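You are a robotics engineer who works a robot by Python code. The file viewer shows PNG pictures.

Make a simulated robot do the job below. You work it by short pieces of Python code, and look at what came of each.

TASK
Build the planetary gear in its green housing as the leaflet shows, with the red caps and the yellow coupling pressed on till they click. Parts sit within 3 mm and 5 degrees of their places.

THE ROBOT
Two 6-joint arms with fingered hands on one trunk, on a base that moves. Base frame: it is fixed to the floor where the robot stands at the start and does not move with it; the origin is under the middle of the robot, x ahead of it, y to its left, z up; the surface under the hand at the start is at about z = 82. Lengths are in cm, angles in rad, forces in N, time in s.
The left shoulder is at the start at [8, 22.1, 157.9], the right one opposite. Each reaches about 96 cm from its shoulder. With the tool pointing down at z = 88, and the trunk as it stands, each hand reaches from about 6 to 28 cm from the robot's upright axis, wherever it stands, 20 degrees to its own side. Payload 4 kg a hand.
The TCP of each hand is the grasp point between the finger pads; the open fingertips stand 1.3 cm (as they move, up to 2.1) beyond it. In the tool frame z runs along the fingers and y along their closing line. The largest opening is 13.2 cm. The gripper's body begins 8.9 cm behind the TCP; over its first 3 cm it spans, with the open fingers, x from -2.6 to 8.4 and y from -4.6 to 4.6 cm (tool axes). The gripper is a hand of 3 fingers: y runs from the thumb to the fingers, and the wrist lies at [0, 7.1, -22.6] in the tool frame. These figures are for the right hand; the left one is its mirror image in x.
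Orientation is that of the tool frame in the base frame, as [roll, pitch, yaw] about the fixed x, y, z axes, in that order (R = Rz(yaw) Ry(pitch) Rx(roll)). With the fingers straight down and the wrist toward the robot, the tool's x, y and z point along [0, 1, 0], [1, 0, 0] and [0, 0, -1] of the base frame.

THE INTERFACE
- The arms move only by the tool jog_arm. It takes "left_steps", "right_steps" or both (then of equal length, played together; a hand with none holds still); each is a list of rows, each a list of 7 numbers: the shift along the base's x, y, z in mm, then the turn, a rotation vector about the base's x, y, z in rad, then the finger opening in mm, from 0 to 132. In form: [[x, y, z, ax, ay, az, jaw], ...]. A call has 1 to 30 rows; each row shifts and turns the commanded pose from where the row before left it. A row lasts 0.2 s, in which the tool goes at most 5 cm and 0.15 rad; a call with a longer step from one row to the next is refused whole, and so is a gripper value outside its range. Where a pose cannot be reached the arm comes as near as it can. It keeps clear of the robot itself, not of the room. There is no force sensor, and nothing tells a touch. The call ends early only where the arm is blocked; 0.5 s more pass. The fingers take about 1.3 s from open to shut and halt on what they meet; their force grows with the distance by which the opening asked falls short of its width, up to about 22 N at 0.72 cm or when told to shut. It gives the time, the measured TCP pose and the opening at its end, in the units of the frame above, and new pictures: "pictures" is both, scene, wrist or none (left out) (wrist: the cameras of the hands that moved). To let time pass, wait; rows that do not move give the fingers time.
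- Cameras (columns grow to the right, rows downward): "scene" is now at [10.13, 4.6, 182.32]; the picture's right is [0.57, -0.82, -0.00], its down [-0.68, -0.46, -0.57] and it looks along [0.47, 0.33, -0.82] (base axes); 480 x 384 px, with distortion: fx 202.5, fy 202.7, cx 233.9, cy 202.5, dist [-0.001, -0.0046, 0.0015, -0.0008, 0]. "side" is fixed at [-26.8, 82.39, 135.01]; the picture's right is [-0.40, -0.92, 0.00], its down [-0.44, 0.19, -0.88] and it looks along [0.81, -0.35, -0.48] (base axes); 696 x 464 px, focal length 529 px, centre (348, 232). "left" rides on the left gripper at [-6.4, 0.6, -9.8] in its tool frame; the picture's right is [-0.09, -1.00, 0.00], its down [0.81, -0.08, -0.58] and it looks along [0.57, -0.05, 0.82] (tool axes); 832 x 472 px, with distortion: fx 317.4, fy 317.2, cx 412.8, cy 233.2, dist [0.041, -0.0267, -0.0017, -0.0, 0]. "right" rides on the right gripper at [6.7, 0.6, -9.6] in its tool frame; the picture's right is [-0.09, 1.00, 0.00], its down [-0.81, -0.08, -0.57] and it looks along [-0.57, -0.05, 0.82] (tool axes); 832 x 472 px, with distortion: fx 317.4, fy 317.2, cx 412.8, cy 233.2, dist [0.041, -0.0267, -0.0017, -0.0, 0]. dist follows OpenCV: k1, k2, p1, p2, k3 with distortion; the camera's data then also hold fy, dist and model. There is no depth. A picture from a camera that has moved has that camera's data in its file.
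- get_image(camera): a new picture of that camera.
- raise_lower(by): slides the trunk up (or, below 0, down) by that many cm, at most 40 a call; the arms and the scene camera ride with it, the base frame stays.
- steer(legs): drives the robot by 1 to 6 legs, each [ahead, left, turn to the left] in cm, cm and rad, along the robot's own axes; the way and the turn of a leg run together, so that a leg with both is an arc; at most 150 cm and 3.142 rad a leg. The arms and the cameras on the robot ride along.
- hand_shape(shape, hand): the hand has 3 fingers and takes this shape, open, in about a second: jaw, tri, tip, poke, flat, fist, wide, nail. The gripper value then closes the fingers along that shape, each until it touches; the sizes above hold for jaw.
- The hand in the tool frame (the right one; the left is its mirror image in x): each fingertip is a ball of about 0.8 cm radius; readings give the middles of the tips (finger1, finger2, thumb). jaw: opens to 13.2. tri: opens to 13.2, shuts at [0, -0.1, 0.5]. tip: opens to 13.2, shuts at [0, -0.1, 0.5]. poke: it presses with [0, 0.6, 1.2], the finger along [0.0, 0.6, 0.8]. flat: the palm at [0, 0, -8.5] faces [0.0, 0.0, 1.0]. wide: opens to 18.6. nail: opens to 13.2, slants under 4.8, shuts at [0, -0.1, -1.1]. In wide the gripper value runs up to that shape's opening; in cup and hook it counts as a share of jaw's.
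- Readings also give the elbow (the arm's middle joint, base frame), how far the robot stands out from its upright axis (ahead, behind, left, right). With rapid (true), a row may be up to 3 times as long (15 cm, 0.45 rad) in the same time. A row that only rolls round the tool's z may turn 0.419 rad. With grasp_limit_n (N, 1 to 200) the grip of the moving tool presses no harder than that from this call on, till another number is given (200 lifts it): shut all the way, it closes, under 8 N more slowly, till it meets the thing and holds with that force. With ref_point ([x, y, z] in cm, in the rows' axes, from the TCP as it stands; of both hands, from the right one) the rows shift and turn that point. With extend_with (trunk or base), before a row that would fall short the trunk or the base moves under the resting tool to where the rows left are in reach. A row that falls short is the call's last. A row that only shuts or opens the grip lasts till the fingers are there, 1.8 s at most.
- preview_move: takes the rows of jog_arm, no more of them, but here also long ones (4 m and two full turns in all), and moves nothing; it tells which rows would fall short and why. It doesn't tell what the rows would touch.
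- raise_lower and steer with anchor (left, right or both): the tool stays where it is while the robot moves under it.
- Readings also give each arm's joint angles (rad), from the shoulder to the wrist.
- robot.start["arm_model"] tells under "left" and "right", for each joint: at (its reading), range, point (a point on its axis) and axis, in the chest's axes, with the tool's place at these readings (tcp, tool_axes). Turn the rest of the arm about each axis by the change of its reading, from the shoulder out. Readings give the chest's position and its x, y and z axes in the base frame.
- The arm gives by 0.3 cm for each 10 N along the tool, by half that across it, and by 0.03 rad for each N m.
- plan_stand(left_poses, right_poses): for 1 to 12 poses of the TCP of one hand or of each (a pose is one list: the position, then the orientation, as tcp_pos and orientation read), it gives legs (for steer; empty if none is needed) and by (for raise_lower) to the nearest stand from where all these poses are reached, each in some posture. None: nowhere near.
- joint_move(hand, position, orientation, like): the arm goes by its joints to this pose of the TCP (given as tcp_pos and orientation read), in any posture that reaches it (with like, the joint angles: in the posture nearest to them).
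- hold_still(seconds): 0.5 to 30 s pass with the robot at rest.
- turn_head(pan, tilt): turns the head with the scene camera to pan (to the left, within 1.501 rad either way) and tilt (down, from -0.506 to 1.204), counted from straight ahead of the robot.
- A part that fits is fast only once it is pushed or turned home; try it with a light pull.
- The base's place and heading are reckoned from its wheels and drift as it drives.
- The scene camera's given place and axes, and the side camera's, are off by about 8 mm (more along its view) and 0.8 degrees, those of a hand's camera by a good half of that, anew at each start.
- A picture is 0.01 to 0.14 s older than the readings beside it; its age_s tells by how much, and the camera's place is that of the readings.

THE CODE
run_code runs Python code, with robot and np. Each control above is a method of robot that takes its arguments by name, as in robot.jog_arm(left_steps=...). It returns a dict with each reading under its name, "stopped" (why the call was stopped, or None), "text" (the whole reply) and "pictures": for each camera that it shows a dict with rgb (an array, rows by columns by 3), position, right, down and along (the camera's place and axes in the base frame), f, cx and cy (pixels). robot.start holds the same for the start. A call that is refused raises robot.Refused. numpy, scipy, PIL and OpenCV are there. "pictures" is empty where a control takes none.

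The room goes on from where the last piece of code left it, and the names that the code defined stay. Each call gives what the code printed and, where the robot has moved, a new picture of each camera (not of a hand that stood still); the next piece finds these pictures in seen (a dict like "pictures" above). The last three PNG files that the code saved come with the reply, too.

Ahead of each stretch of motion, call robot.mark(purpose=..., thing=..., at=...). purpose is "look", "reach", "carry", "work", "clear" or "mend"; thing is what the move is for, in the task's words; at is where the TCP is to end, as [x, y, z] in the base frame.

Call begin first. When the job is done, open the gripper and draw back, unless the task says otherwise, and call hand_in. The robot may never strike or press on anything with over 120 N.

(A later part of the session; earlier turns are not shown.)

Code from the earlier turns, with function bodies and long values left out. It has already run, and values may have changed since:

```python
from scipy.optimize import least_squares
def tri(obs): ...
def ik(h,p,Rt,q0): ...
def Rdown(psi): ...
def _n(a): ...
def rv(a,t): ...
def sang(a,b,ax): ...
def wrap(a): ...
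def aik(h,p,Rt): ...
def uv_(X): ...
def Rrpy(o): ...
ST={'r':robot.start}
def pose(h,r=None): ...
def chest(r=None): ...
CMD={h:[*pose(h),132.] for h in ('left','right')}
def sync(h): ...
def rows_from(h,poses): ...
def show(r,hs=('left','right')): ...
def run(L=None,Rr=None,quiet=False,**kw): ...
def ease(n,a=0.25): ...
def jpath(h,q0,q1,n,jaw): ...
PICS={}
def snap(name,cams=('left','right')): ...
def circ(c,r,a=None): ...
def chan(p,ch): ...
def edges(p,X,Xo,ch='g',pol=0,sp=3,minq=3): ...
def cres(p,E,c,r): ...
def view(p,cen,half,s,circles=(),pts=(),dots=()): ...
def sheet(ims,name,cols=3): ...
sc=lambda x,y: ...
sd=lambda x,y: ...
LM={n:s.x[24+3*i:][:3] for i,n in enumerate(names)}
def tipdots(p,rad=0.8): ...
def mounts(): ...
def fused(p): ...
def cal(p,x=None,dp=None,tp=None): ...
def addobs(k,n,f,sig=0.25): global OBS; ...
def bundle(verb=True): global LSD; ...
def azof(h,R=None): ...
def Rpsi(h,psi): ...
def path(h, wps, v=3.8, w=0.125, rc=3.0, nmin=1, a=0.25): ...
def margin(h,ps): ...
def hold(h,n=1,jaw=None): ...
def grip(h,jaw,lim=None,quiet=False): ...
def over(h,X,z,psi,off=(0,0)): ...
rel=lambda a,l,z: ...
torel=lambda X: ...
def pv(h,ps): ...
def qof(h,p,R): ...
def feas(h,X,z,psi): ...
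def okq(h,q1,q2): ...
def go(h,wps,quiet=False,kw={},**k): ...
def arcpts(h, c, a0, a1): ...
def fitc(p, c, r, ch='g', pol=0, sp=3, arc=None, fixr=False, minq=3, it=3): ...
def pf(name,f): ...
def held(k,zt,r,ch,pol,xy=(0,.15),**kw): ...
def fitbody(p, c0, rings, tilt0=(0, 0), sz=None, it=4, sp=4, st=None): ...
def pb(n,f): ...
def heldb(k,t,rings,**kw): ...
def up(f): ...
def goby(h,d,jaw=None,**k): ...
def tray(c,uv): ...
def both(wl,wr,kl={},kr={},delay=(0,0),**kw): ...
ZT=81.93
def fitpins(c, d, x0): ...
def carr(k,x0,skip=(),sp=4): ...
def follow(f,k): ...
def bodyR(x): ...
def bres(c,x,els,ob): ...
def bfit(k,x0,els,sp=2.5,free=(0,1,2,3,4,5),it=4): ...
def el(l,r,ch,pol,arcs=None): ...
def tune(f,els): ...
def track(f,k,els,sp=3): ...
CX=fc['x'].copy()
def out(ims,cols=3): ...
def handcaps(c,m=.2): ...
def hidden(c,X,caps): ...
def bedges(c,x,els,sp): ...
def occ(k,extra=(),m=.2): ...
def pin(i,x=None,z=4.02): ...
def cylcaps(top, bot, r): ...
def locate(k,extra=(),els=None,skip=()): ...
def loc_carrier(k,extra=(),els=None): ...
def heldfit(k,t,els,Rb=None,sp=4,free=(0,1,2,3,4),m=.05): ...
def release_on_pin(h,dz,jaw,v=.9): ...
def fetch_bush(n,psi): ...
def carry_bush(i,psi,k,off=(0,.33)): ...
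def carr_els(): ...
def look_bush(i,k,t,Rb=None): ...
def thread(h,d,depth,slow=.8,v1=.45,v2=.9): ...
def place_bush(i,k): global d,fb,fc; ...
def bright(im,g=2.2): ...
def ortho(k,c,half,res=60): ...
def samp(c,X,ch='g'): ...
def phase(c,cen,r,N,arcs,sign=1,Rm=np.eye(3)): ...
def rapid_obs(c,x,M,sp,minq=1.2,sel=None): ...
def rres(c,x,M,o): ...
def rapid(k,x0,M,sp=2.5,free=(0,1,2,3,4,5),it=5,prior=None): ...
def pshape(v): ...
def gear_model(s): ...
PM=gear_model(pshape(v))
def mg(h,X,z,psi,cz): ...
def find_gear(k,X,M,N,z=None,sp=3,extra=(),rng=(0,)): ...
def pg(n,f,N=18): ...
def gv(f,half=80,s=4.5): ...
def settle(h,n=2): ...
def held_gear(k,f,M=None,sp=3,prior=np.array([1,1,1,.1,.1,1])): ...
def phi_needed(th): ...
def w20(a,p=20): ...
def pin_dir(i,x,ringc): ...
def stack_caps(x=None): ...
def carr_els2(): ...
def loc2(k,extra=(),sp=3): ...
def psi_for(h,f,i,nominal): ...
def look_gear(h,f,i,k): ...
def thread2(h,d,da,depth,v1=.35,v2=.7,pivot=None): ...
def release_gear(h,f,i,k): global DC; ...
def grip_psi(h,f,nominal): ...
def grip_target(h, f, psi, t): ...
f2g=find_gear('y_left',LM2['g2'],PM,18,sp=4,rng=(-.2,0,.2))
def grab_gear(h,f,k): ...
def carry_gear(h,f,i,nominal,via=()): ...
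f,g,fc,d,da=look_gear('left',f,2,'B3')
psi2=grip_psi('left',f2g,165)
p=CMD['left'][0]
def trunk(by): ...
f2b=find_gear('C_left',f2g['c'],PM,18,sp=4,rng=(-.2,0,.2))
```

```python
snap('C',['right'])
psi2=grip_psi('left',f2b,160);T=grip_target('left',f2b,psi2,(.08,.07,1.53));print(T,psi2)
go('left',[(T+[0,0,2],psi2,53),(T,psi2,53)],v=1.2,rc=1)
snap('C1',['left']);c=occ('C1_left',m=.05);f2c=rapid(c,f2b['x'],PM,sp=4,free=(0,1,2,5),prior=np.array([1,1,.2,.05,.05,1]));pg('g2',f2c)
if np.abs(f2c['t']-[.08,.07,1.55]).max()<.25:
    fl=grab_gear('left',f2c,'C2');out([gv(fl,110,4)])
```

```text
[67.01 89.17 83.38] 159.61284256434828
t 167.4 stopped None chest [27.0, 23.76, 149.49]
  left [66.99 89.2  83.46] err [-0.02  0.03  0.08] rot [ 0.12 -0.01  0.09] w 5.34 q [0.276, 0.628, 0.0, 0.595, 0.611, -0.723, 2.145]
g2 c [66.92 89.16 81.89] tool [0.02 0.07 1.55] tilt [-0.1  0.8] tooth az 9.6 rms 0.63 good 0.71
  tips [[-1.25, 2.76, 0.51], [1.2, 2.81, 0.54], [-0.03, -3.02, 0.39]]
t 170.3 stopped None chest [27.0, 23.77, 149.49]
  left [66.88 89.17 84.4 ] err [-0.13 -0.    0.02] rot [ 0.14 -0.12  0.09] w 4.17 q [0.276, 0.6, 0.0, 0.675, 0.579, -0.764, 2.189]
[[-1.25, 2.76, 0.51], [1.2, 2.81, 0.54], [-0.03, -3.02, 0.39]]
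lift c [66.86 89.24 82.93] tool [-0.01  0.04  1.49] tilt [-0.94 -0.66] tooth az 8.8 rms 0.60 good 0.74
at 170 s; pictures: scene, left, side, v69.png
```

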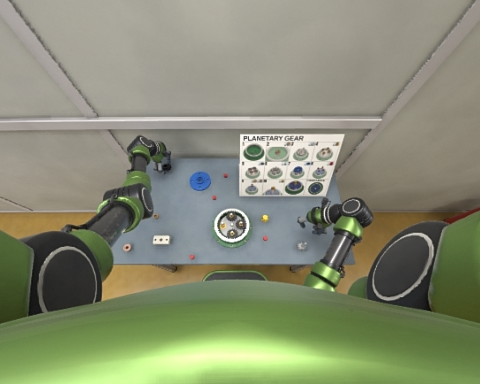

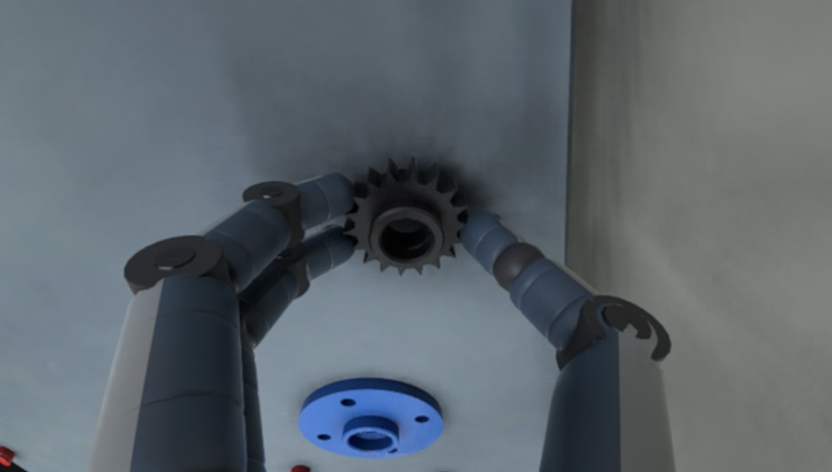

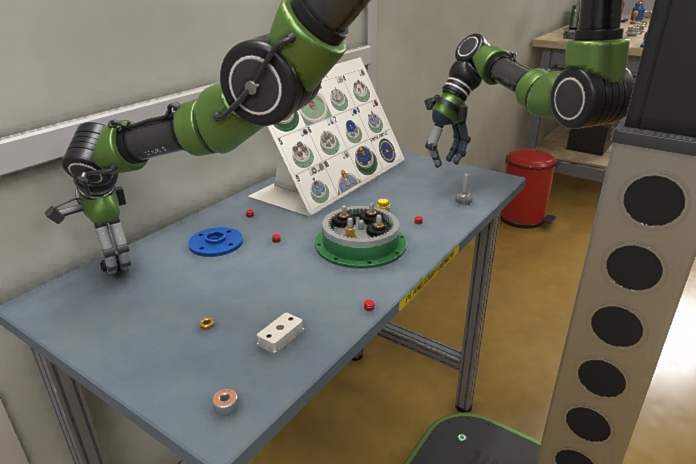

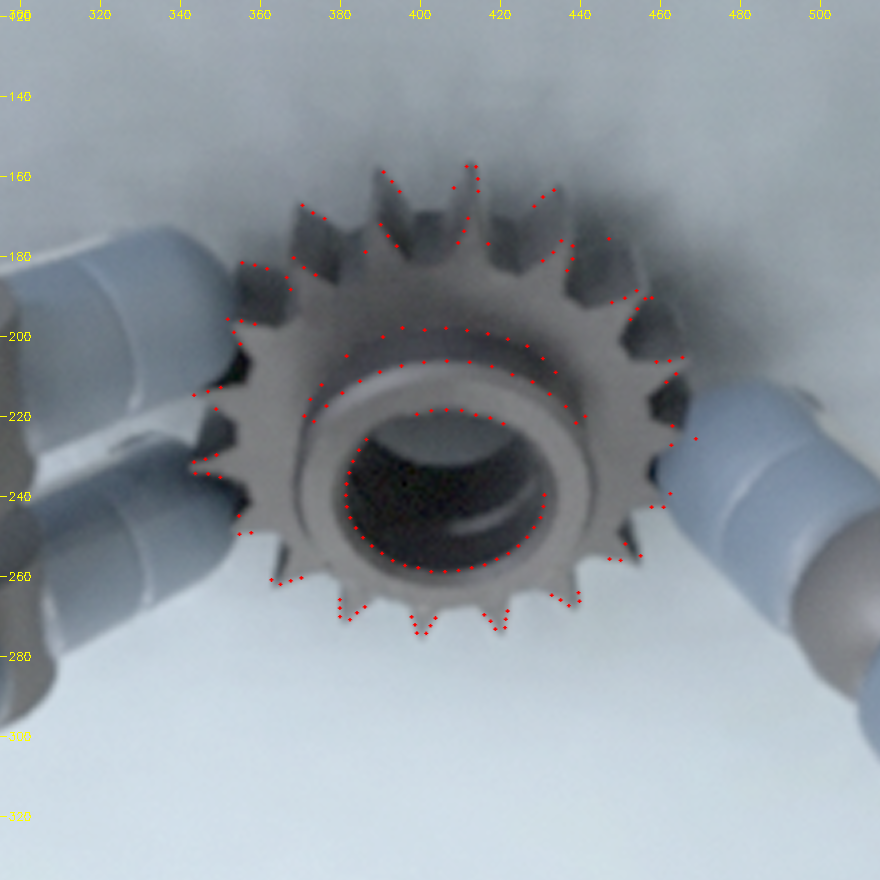

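```python
r=trunk(6.4)
h='left';i=1;ps_=psi_for(h,fl,i,112);off=fl['t'][:2];zb=fl['t'][2];print(ps_)
robot.mark(purpose='carry',thing='planet gear',at=list(over(h,pin(i),87.05+zb,ps_,off)))
go(h,[(rel(48,24,93),125,None),(over(h,pin(i),91.2+zb,ps_,off),ps_,None),(over(h,pin(i),89.75+zb,ps_,off),ps_,None)],rc=3,v=3.5)
f,g,fc,d,da=look_gear('left',fl,1,'C3')
```

```text
t 171.7 stopped None chest [27.01, 23.71, 155.86]
  left [67.01 89.27 90.77] err [ 0.    0.1  -0.01] rot [ 0.12 -0.01  0.09] w 4.17 q [0.276, 0.6, 0.0, 0.677, 0.579, -0.766, 2.19]
  right [71.65 14.82 97.  ] err [ 0.18 -0.02  0.  ] rot [-0.17  0.08  0.35] w 2.91 q [0.59, -0.276, 0.0, 1.981, 0.702, -1.829, 1.471]
105.64380418861344
t 175.4 stopped None chest [26.85, 23.54, 155.95]
  left [54.85 46.78 91.32] err [-0.08 -0.03  0.08] rot [ 0.15 -0.09 -0.03] w 4.17 q [-0.374, -0.262, 0.0, 1.803, 0.595, -1.148, 2.073]
held c [54.9  46.8  89.87] tool [-0.07  0.    1.48] tilt [-0.89 -0.81] tooth az -5.7 rms 0.77 good 0.61
carrier [-0.03  0.   -1.39] yaw 2.02 rms 0.33 [18, 6, 0, 0, 29, 0, 25, 14, 10]
bushing top - gear bottom [-0.08  0.04 -2.37] turn needed 0.9 ring phase 3.37
at 175 s; pictures: scene, right, left, side, v70.png
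```

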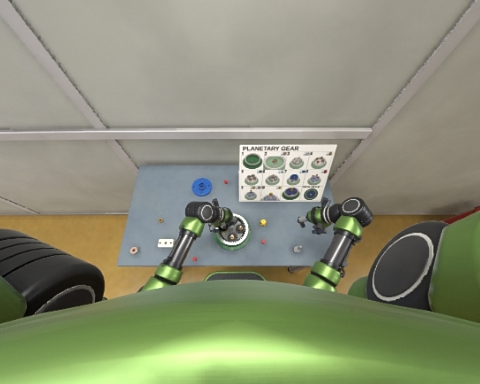

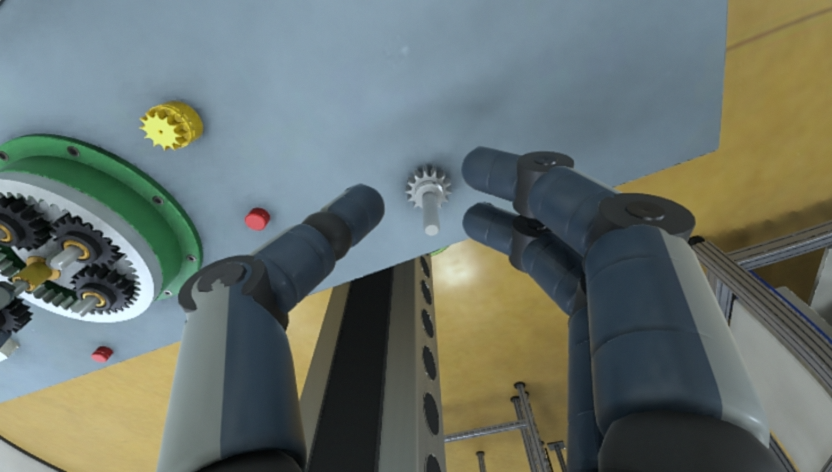

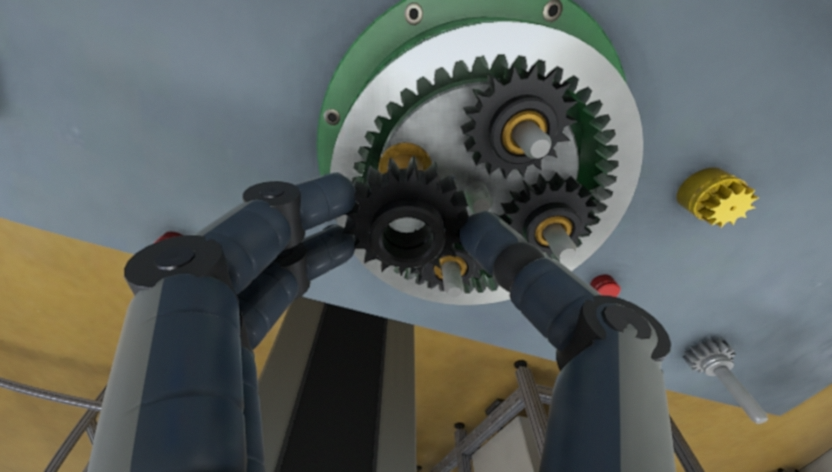

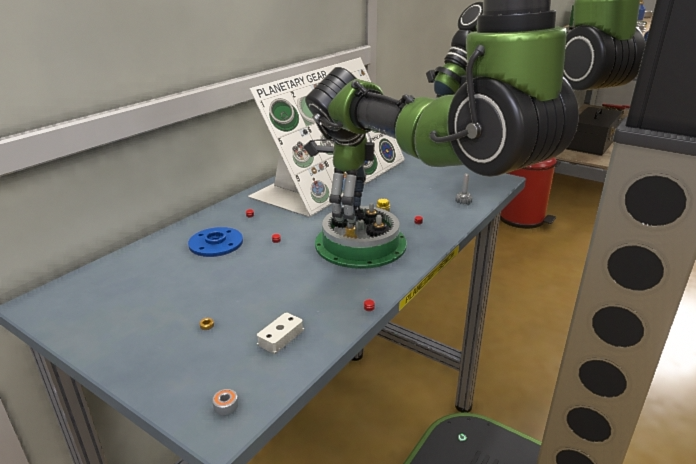

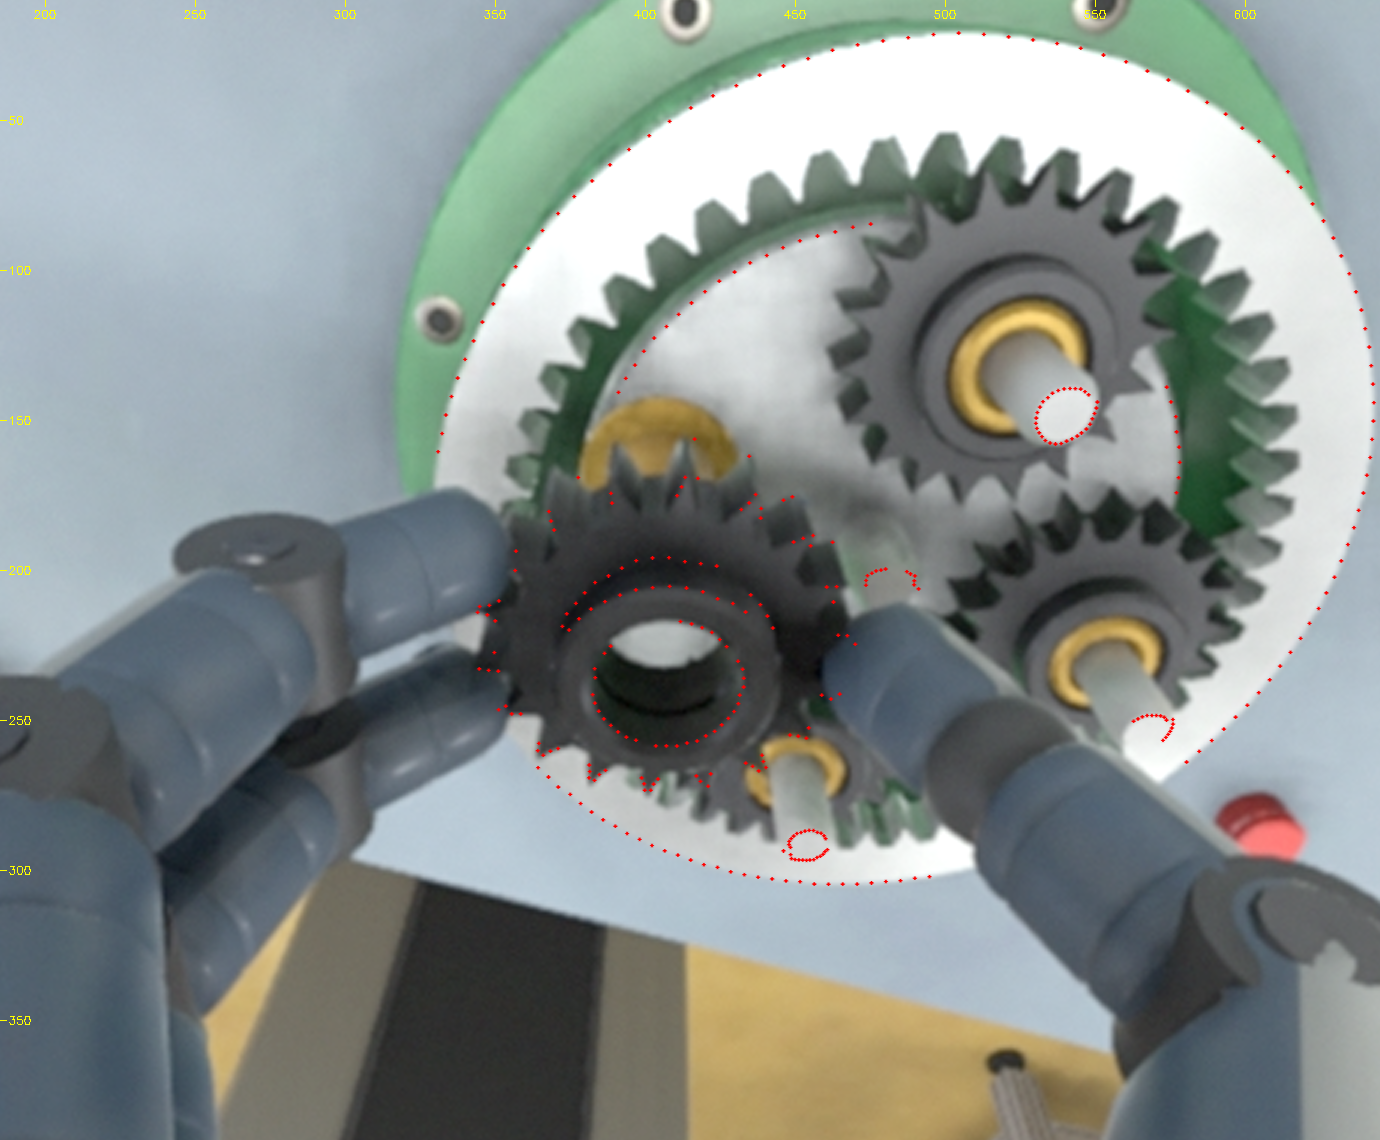

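```python
thread2('left',d,da,.55,pivot=f['t'])
f,g,fc,d,da=look_gear('left',f,1,'C4')
```

```text
t 177.8 stopped None chest [26.84, 23.53, 155.95]
  left [54.79 46.74 88.39] err [-0.06 -0.11  0.07] rot [-0.03  0.23  0.06] w 4.1 q [-0.372, -0.25, 0.0, 1.71, 0.614, -1.073, 2.035]
held c [54.81 46.84 86.83] tool [ 0.02 -0.02  1.58] tilt [ 0.62 -0.  ] tooth az -4.2 rms 0.70 good 0.64
carrier [-0.02 -0.   -1.39] yaw 2.34 rms 0.37 [14, 6, 0, 0, 31, 16, 26, 0, 0]
bushing top - gear bottom [0.04 0.05 0.59] turn needed -1.1 ring phase 3.35
at 178 s; pictures: scene, left, side, v71.png
```

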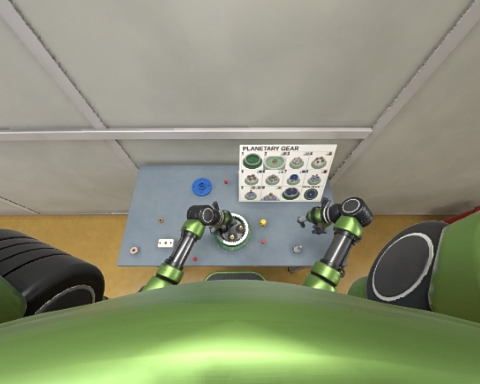

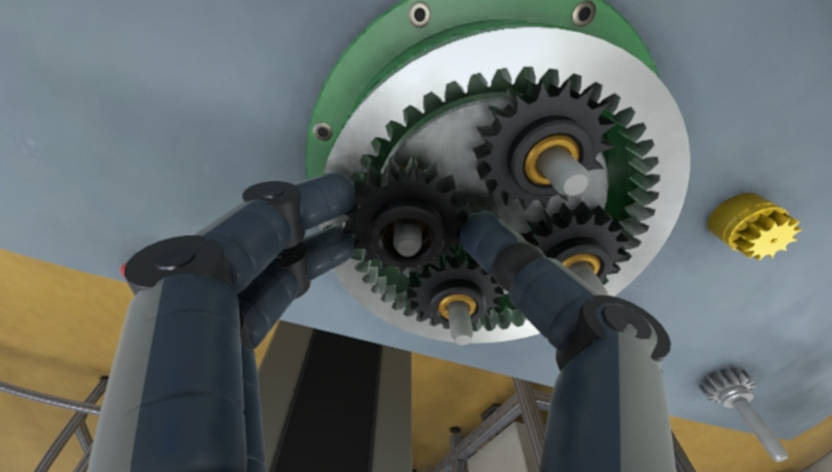

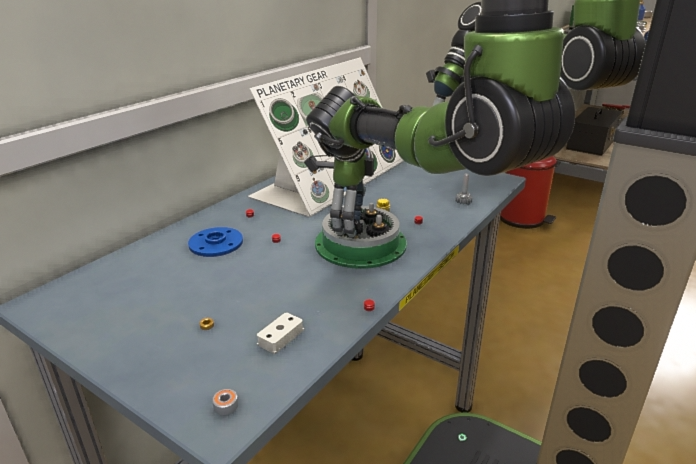

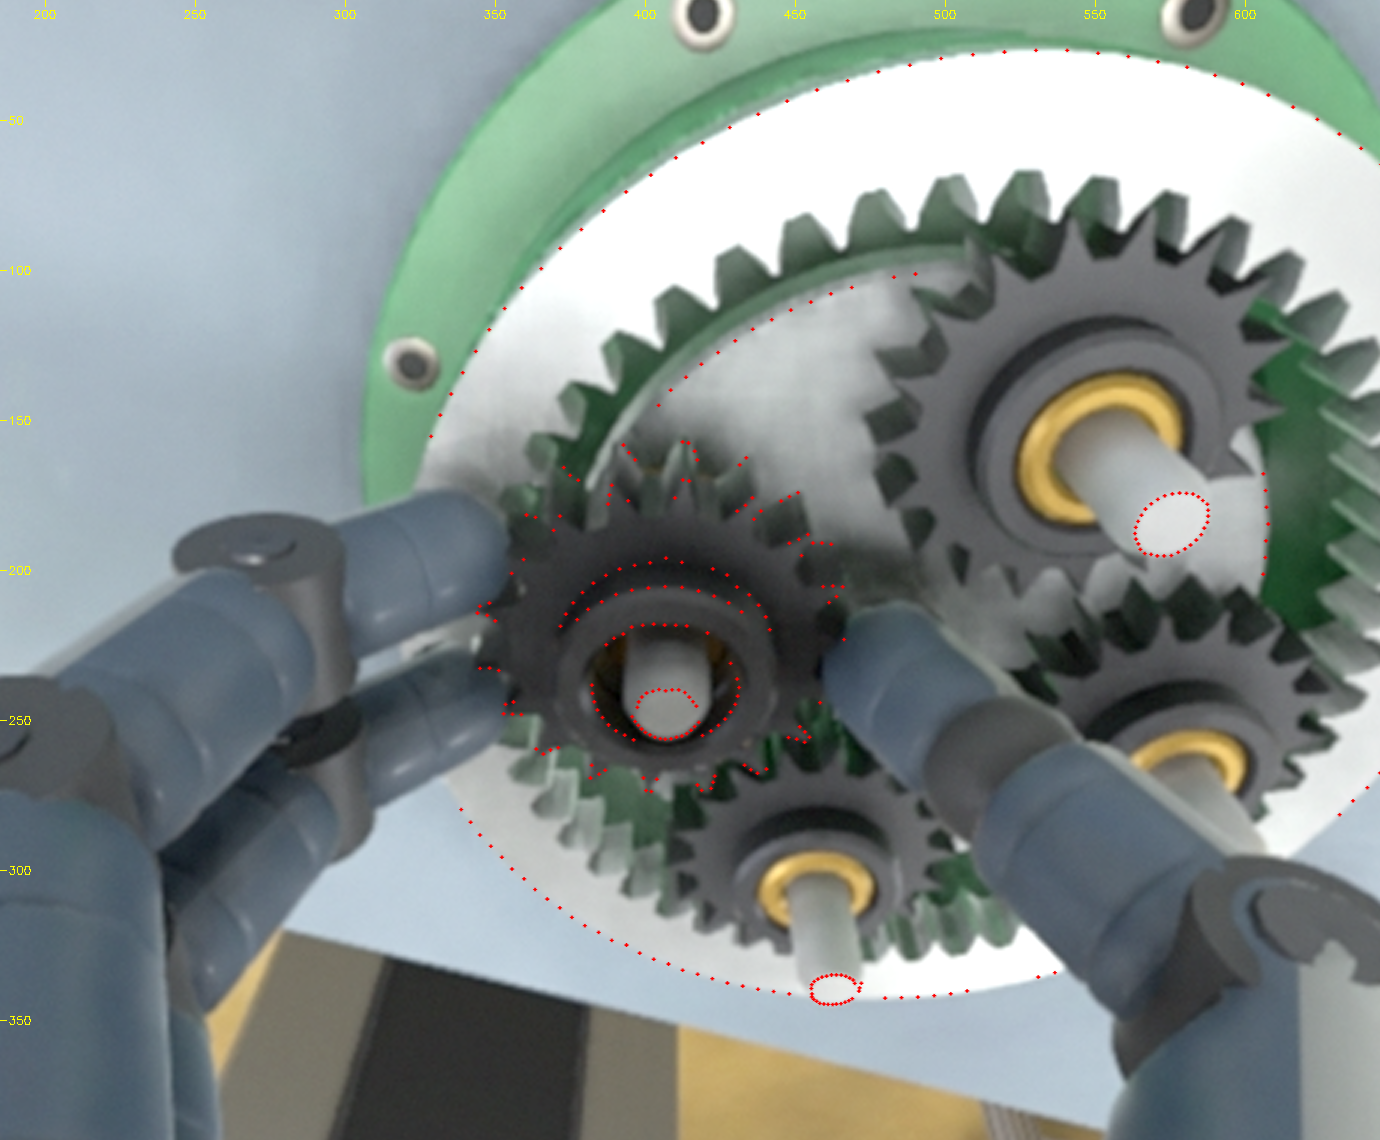

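```python
b=release_gear('left',f,1,'C5')
```

```text
carrier [-0.01 -0.03 -1.39] yaw 2.13 rms 0.30 [13, 13, 0, 0, 32, 21, 25, 0, 0]
planet c [54.95 46.73 85.57] tool [ 0.05 -0.18  2.95] tilt [ 0.87 -0.14] tooth az -5.9 rms 0.67 good 0.70
rel. pin foot [ 0.01 -0.05  0.19] mesh err -0.6
at 179 s; pictures: scene, left, side, v72.png
```

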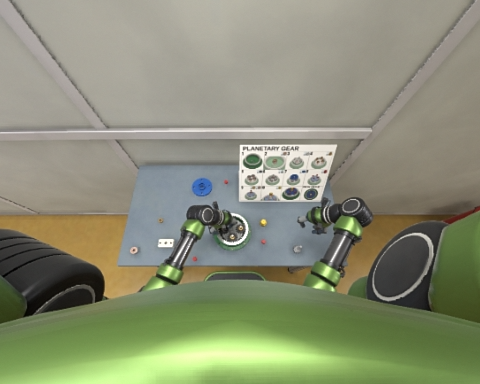

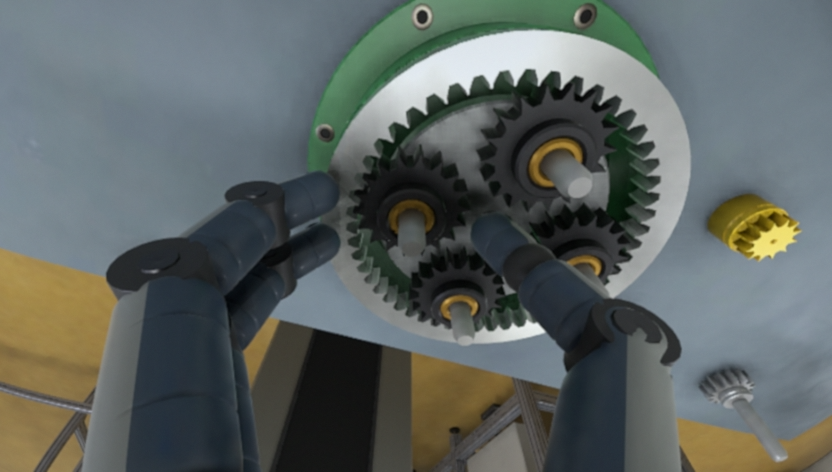

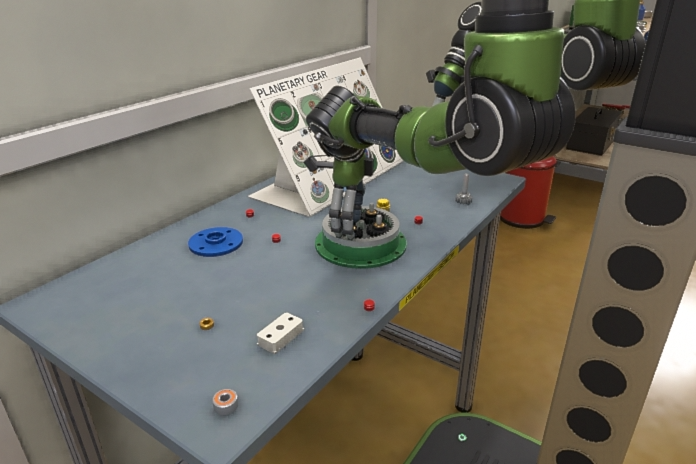

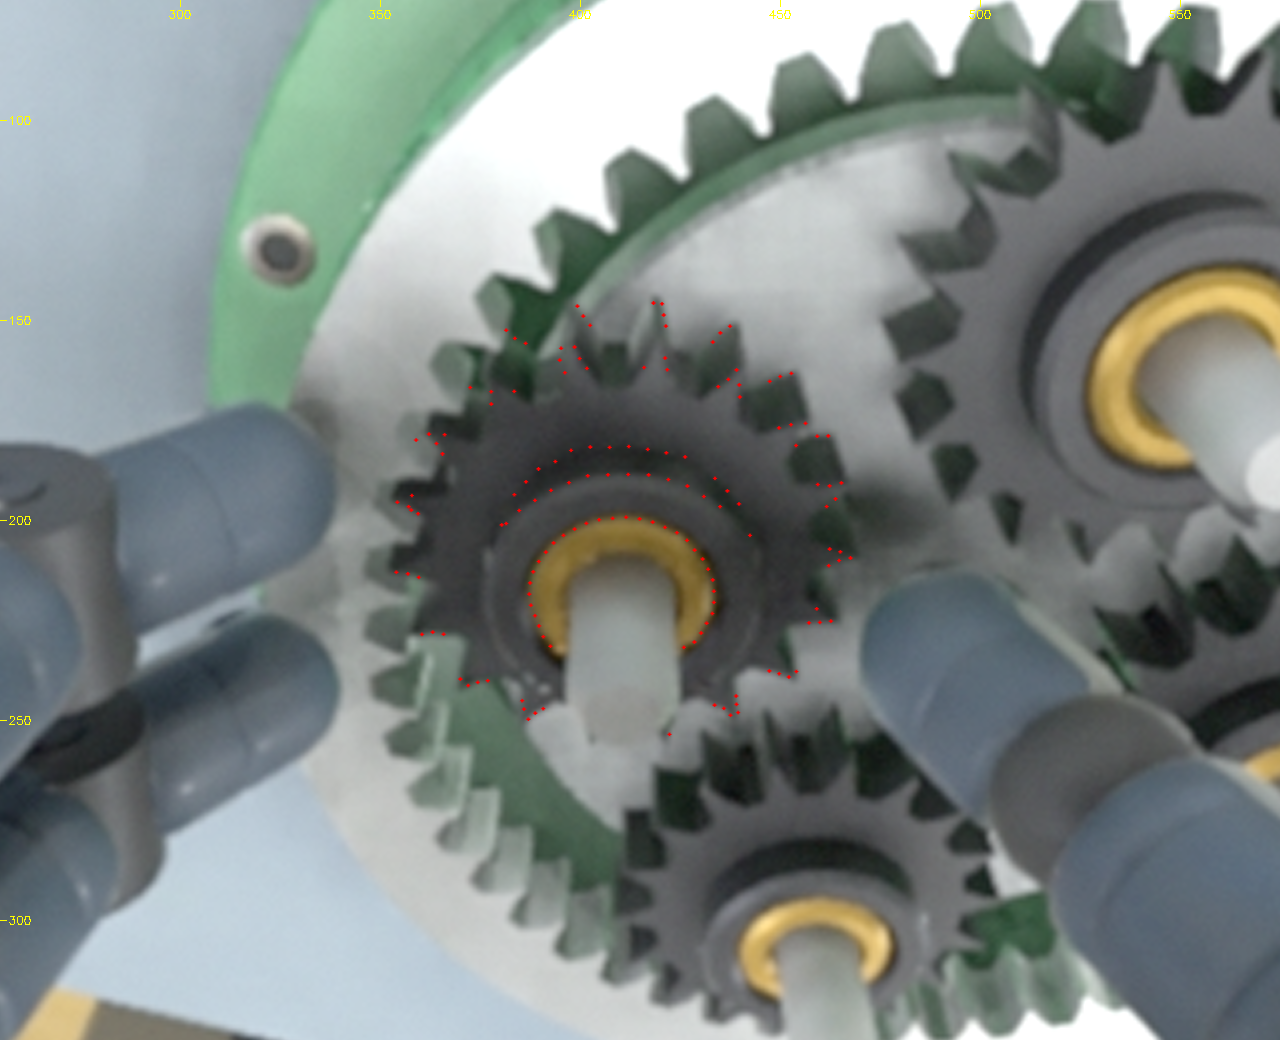

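```python
S0=np.r_[LM['sun'][:2],85]
ims=[view('B_right',S0,50,9),view('C_right',S0,62,7.3),view('C3_left',S0,60,7.5),view('C5_left',S0,62,7.3)]
out(ims,2)
```

```text
at 179 s; pictures: v73.png
```

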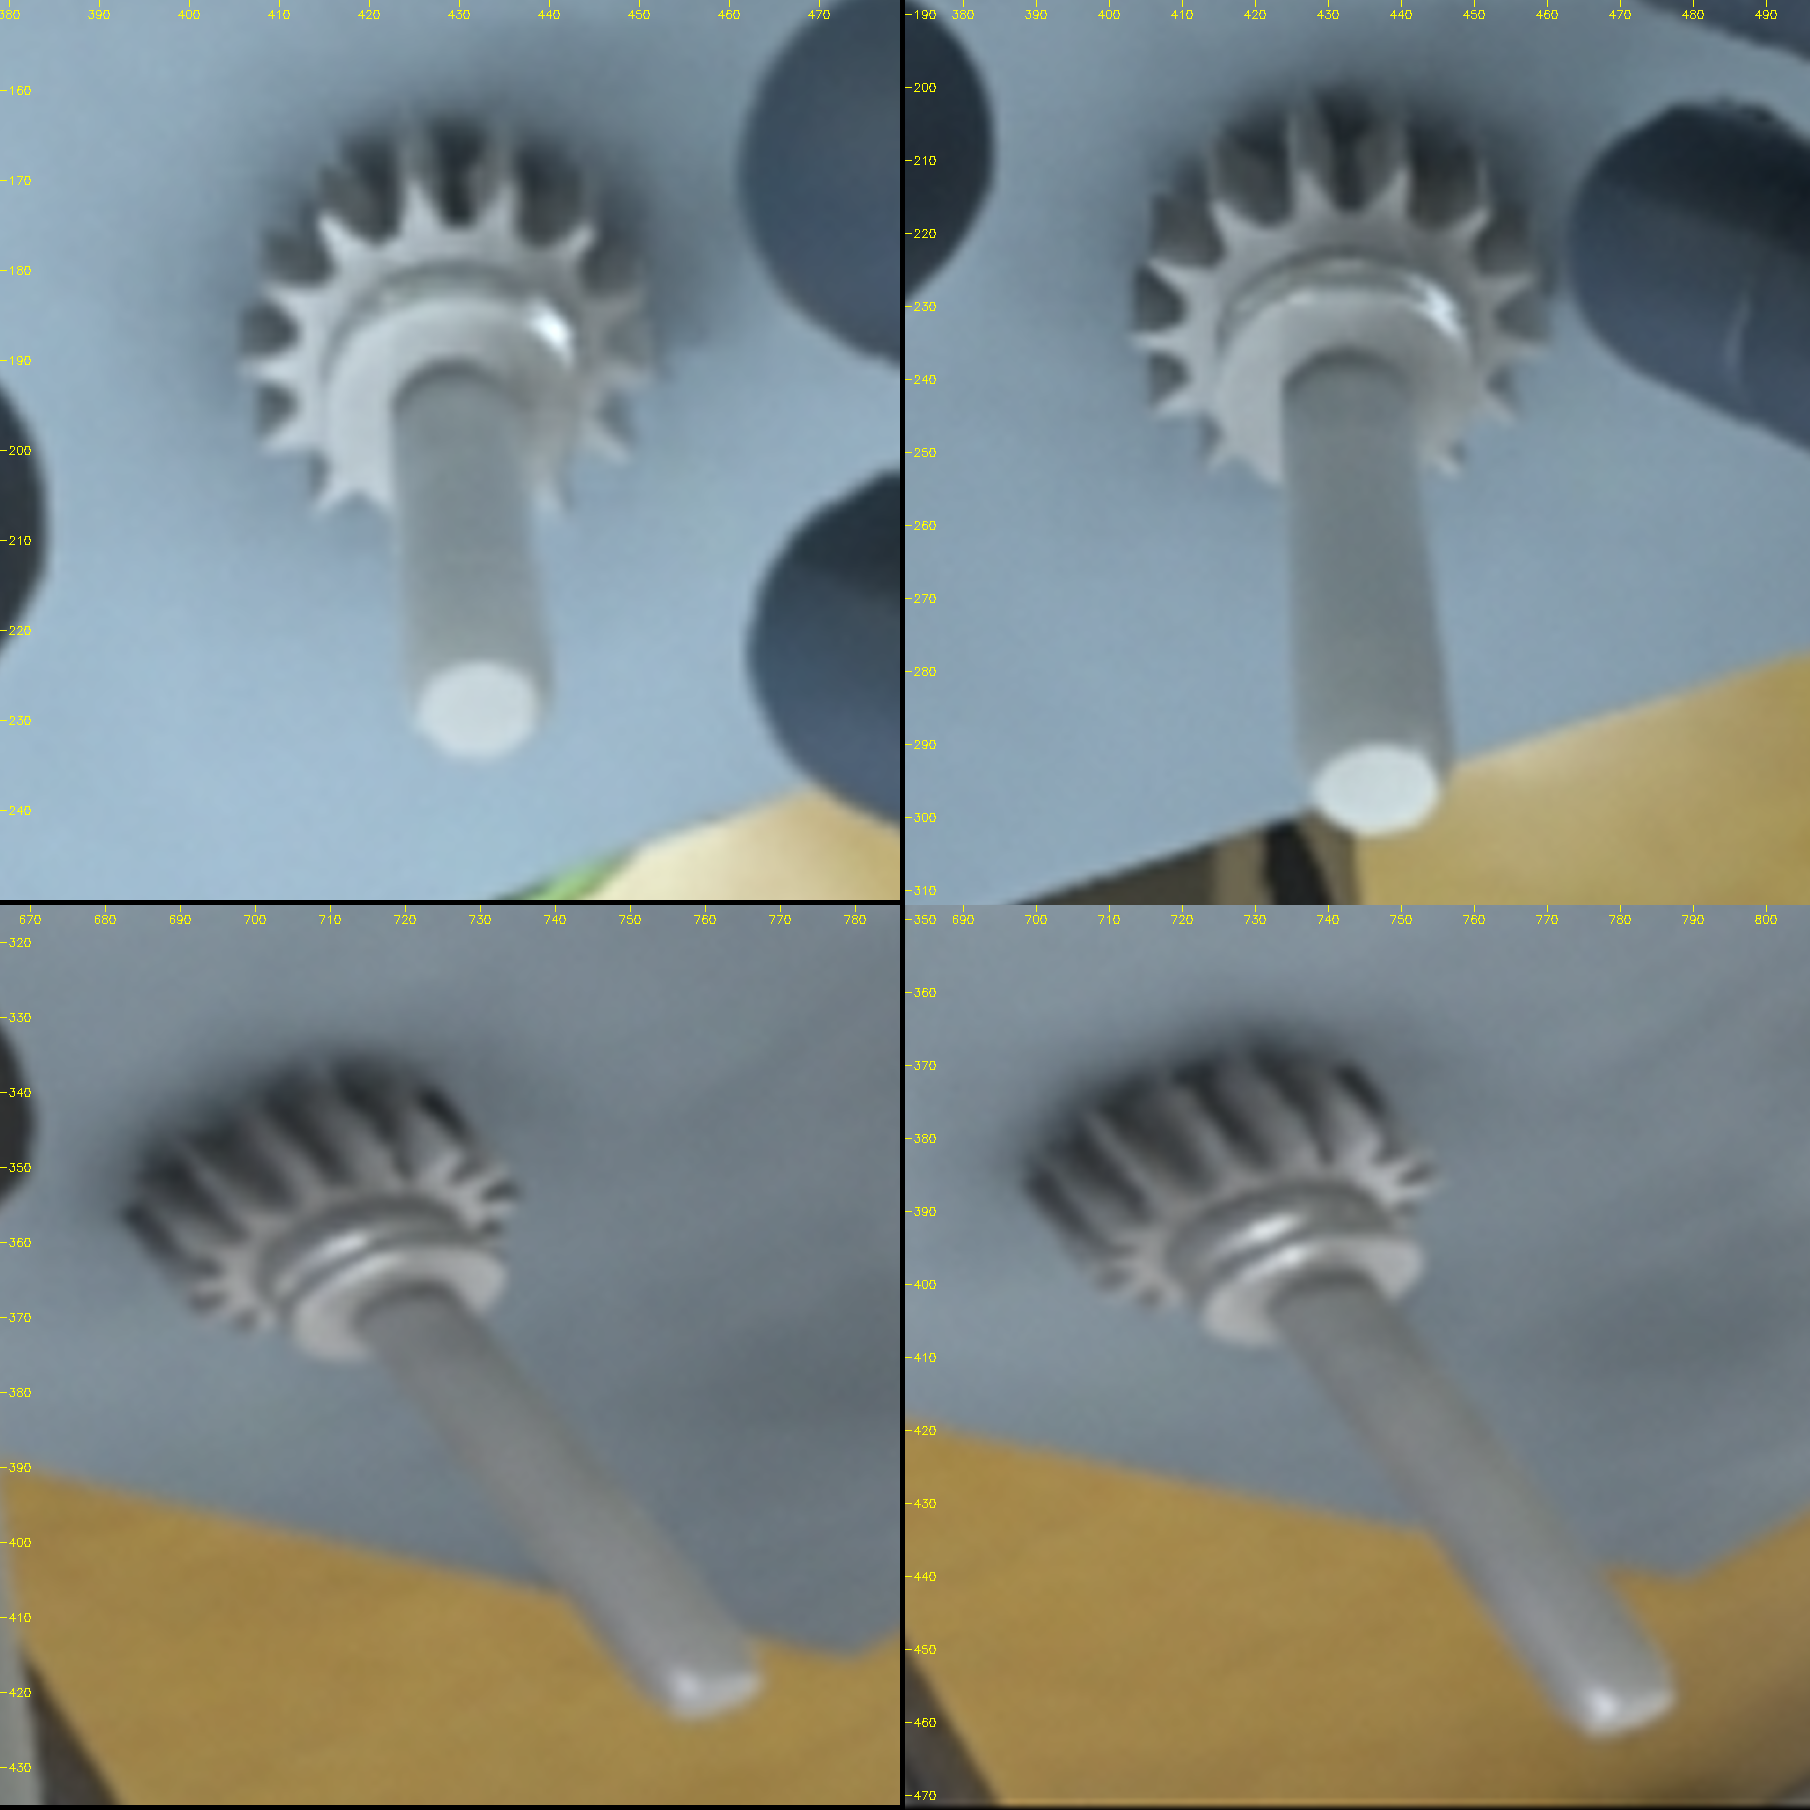

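```python
X,e=tri([(cal('B_right'),(432.1,229)),(cal('C_right'),(436.5,296.2)),(cal('C3_left'),(760,420)),(cal('C5_left'),(780.5,458))]);print(X,e)
def sshape(v): # t, rt, hw, hubr, hubtop, shaft r, top z, top r
    return dict(N=14,t=v[0],rt=v[1],rr=1.53,hw=v[2],rb=0,rings=[(v[3],v[4],'near'),(v[3]+.03,v[0],'foot'),(v[5],v[4],'foot'),(v[7],v[6],'top')],solids=[(0,v[3]-.03,v[4]-.03),(0,v[5]-.03,v[6]-.15)])
def smodel(v):
    M=gear_model(sshape(v));return M
sv=np.array([1.2,2.0,.2,1.12,1.95,.58,6.9,.46])
SM=smodel(sv)
fs=[]
for k in ('B_right','C_right'):
    f_=find_gear(k,X,SM,14,sp=3,rng=(-.15,0,.15));pg(k,f_,14);fs.append(f_)
# refine shape jointly
for it in range(3):
    def res(y):
        M=smodel(y[:8]);return np.concatenate([rres(f_['cam'],np.r_[y[8+3*i:10+3*i],ZT,0,0,y[10+3*i]],M,f_['o']) for i,f_ in enumerate(fs)])
    y=least_squares(res,np.r_[sv,fs[0]['x'][[0,1,5]],fs[1]['x'][[0,1,5]]],loss='cauchy',f_scale=.5).x;sv=y[:8];SM=smodel(sv)
    fs=[rapid(f_['cam'],np.r_[y[8+3*i:10+3*i],ZT,0,0,y[10+3*i]],SM,sp=1.5,free=(0,1,5)) for i,f_ in enumerate(fs)]
    print(sv)
for f_ in fs: pg('sun',f_,14)
out([view(f_['cam'],S0,60,7.5,dots=[f_['E']]) for f_ in fs],2)
```

```text
[65.2  13.15 88.93] [array([-0.77, -0.02]), array([1.29, 1.25]), array([ 1.21, -0.98]), array([-1.14,  0.16])]
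B_right c [65.07 13.08 81.94] tool [-6.61  0.29 15.11] tilt [ 0.15 -0.63] tooth az 12.0 rms 0.38 good 0.80
C_right c [65.11 13.21 81.94] tool [-6.67  0.24  8.8 ] tilt [ 0.14 -0.48] tooth az 12.1 rms 0.36 good 0.76
[1.17 2.1  0.18 1.15 1.89 0.53 6.82 0.46]
[1.18 2.15 0.18 1.15 1.89 0.52 6.83 0.46]
[1.2  2.16 0.18 1.15 1.9  0.52 6.84 0.46]
sun c [65.09 13.08 81.93] tool [-6.59  0.3  15.12] tilt [0. 0.] tooth az 12.1 rms 0.32 good 0.73
sun c [65.11 13.2  81.93] tool [-6.68  0.25  8.81] tilt [0. 0.] tooth az 12.2 rms 0.35 good 0.77
at 179 s; pictures: v74.png
```

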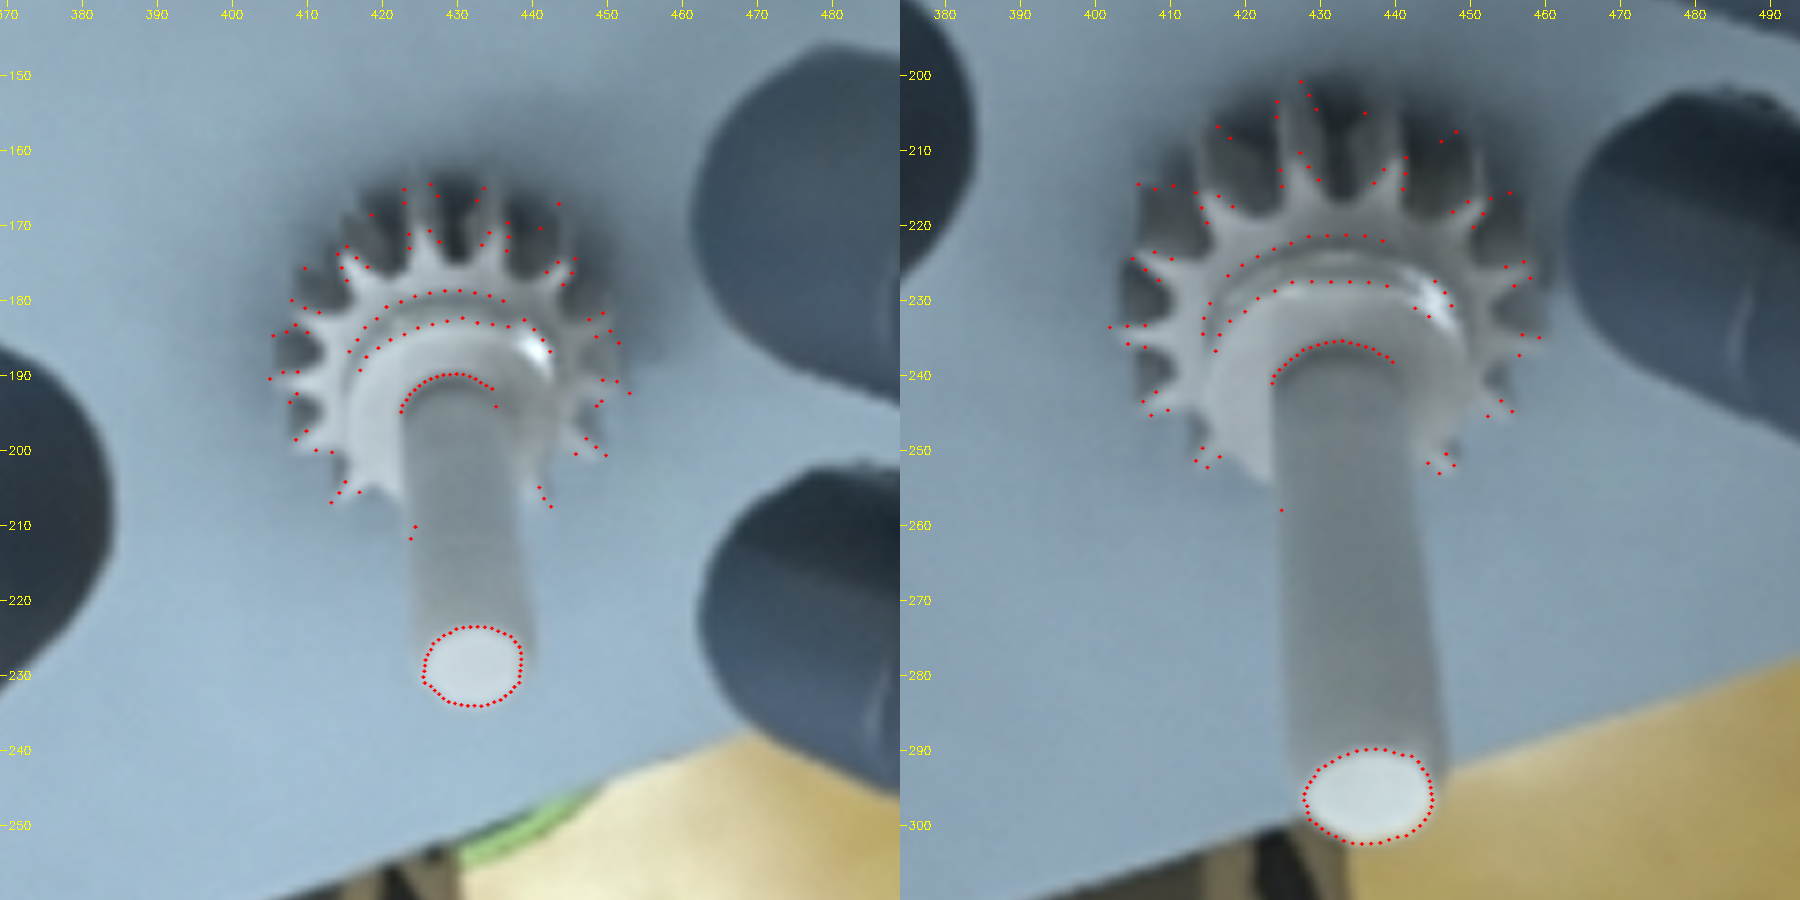

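```python
PS=360/14
def sun_need(th,phi): dl=w20(phi-th-180);return w20(th-dl*18/14+PS/2,PS)
for i in range(4):
    th=pin_dir(i,CX,LM['ring']);print(i,th,sun_need(th,phi_needed(th)))
Cc=np.r_[LM['cover'][:2],82.7]
ims=[view(dict(cal(k),rgb=bright(PICS[k]['rgb'],1.3)),Cc,(100,70),4.6) for k in ('C_left','C2_left','B1_left','y_left')]
out(ims,2)
print([k for k in PICS if 'left' in k])
```

```text
0 1.8353792056445937 -3.5025522027675784
1 92.56176492530496 -0.18193177003453442
2 -177.57889369180205 -0.8249425910950485
3 -88.29650590429866 -4.105455562508073
['A_left', 'B_left', 'M_left', 'N_left', 'O_left', 'P_left', 'Q_left', 'R_left', 'S_left', 'T_left', 'U_left', 'V_left', 'W_left', 'X_left', 'Y_left', 'Z_left', 'a_left', 'b_left', 'c_left', 'd_left', 'e_left', 'f_left', 'g_left', 'h_left', 't_left', 'u_left', 'u2_left', 'u3_left', 'v_left', 'w_left', 'x_left', 'y_left', 'B1_left', 'B2_left', 'B3_left', 'B4_left', 'C_left', 'C1_left', 'C2_left', 'C3_left', 'C4_left', 'C5_left']
at 179 s; pictures: v75.png
```

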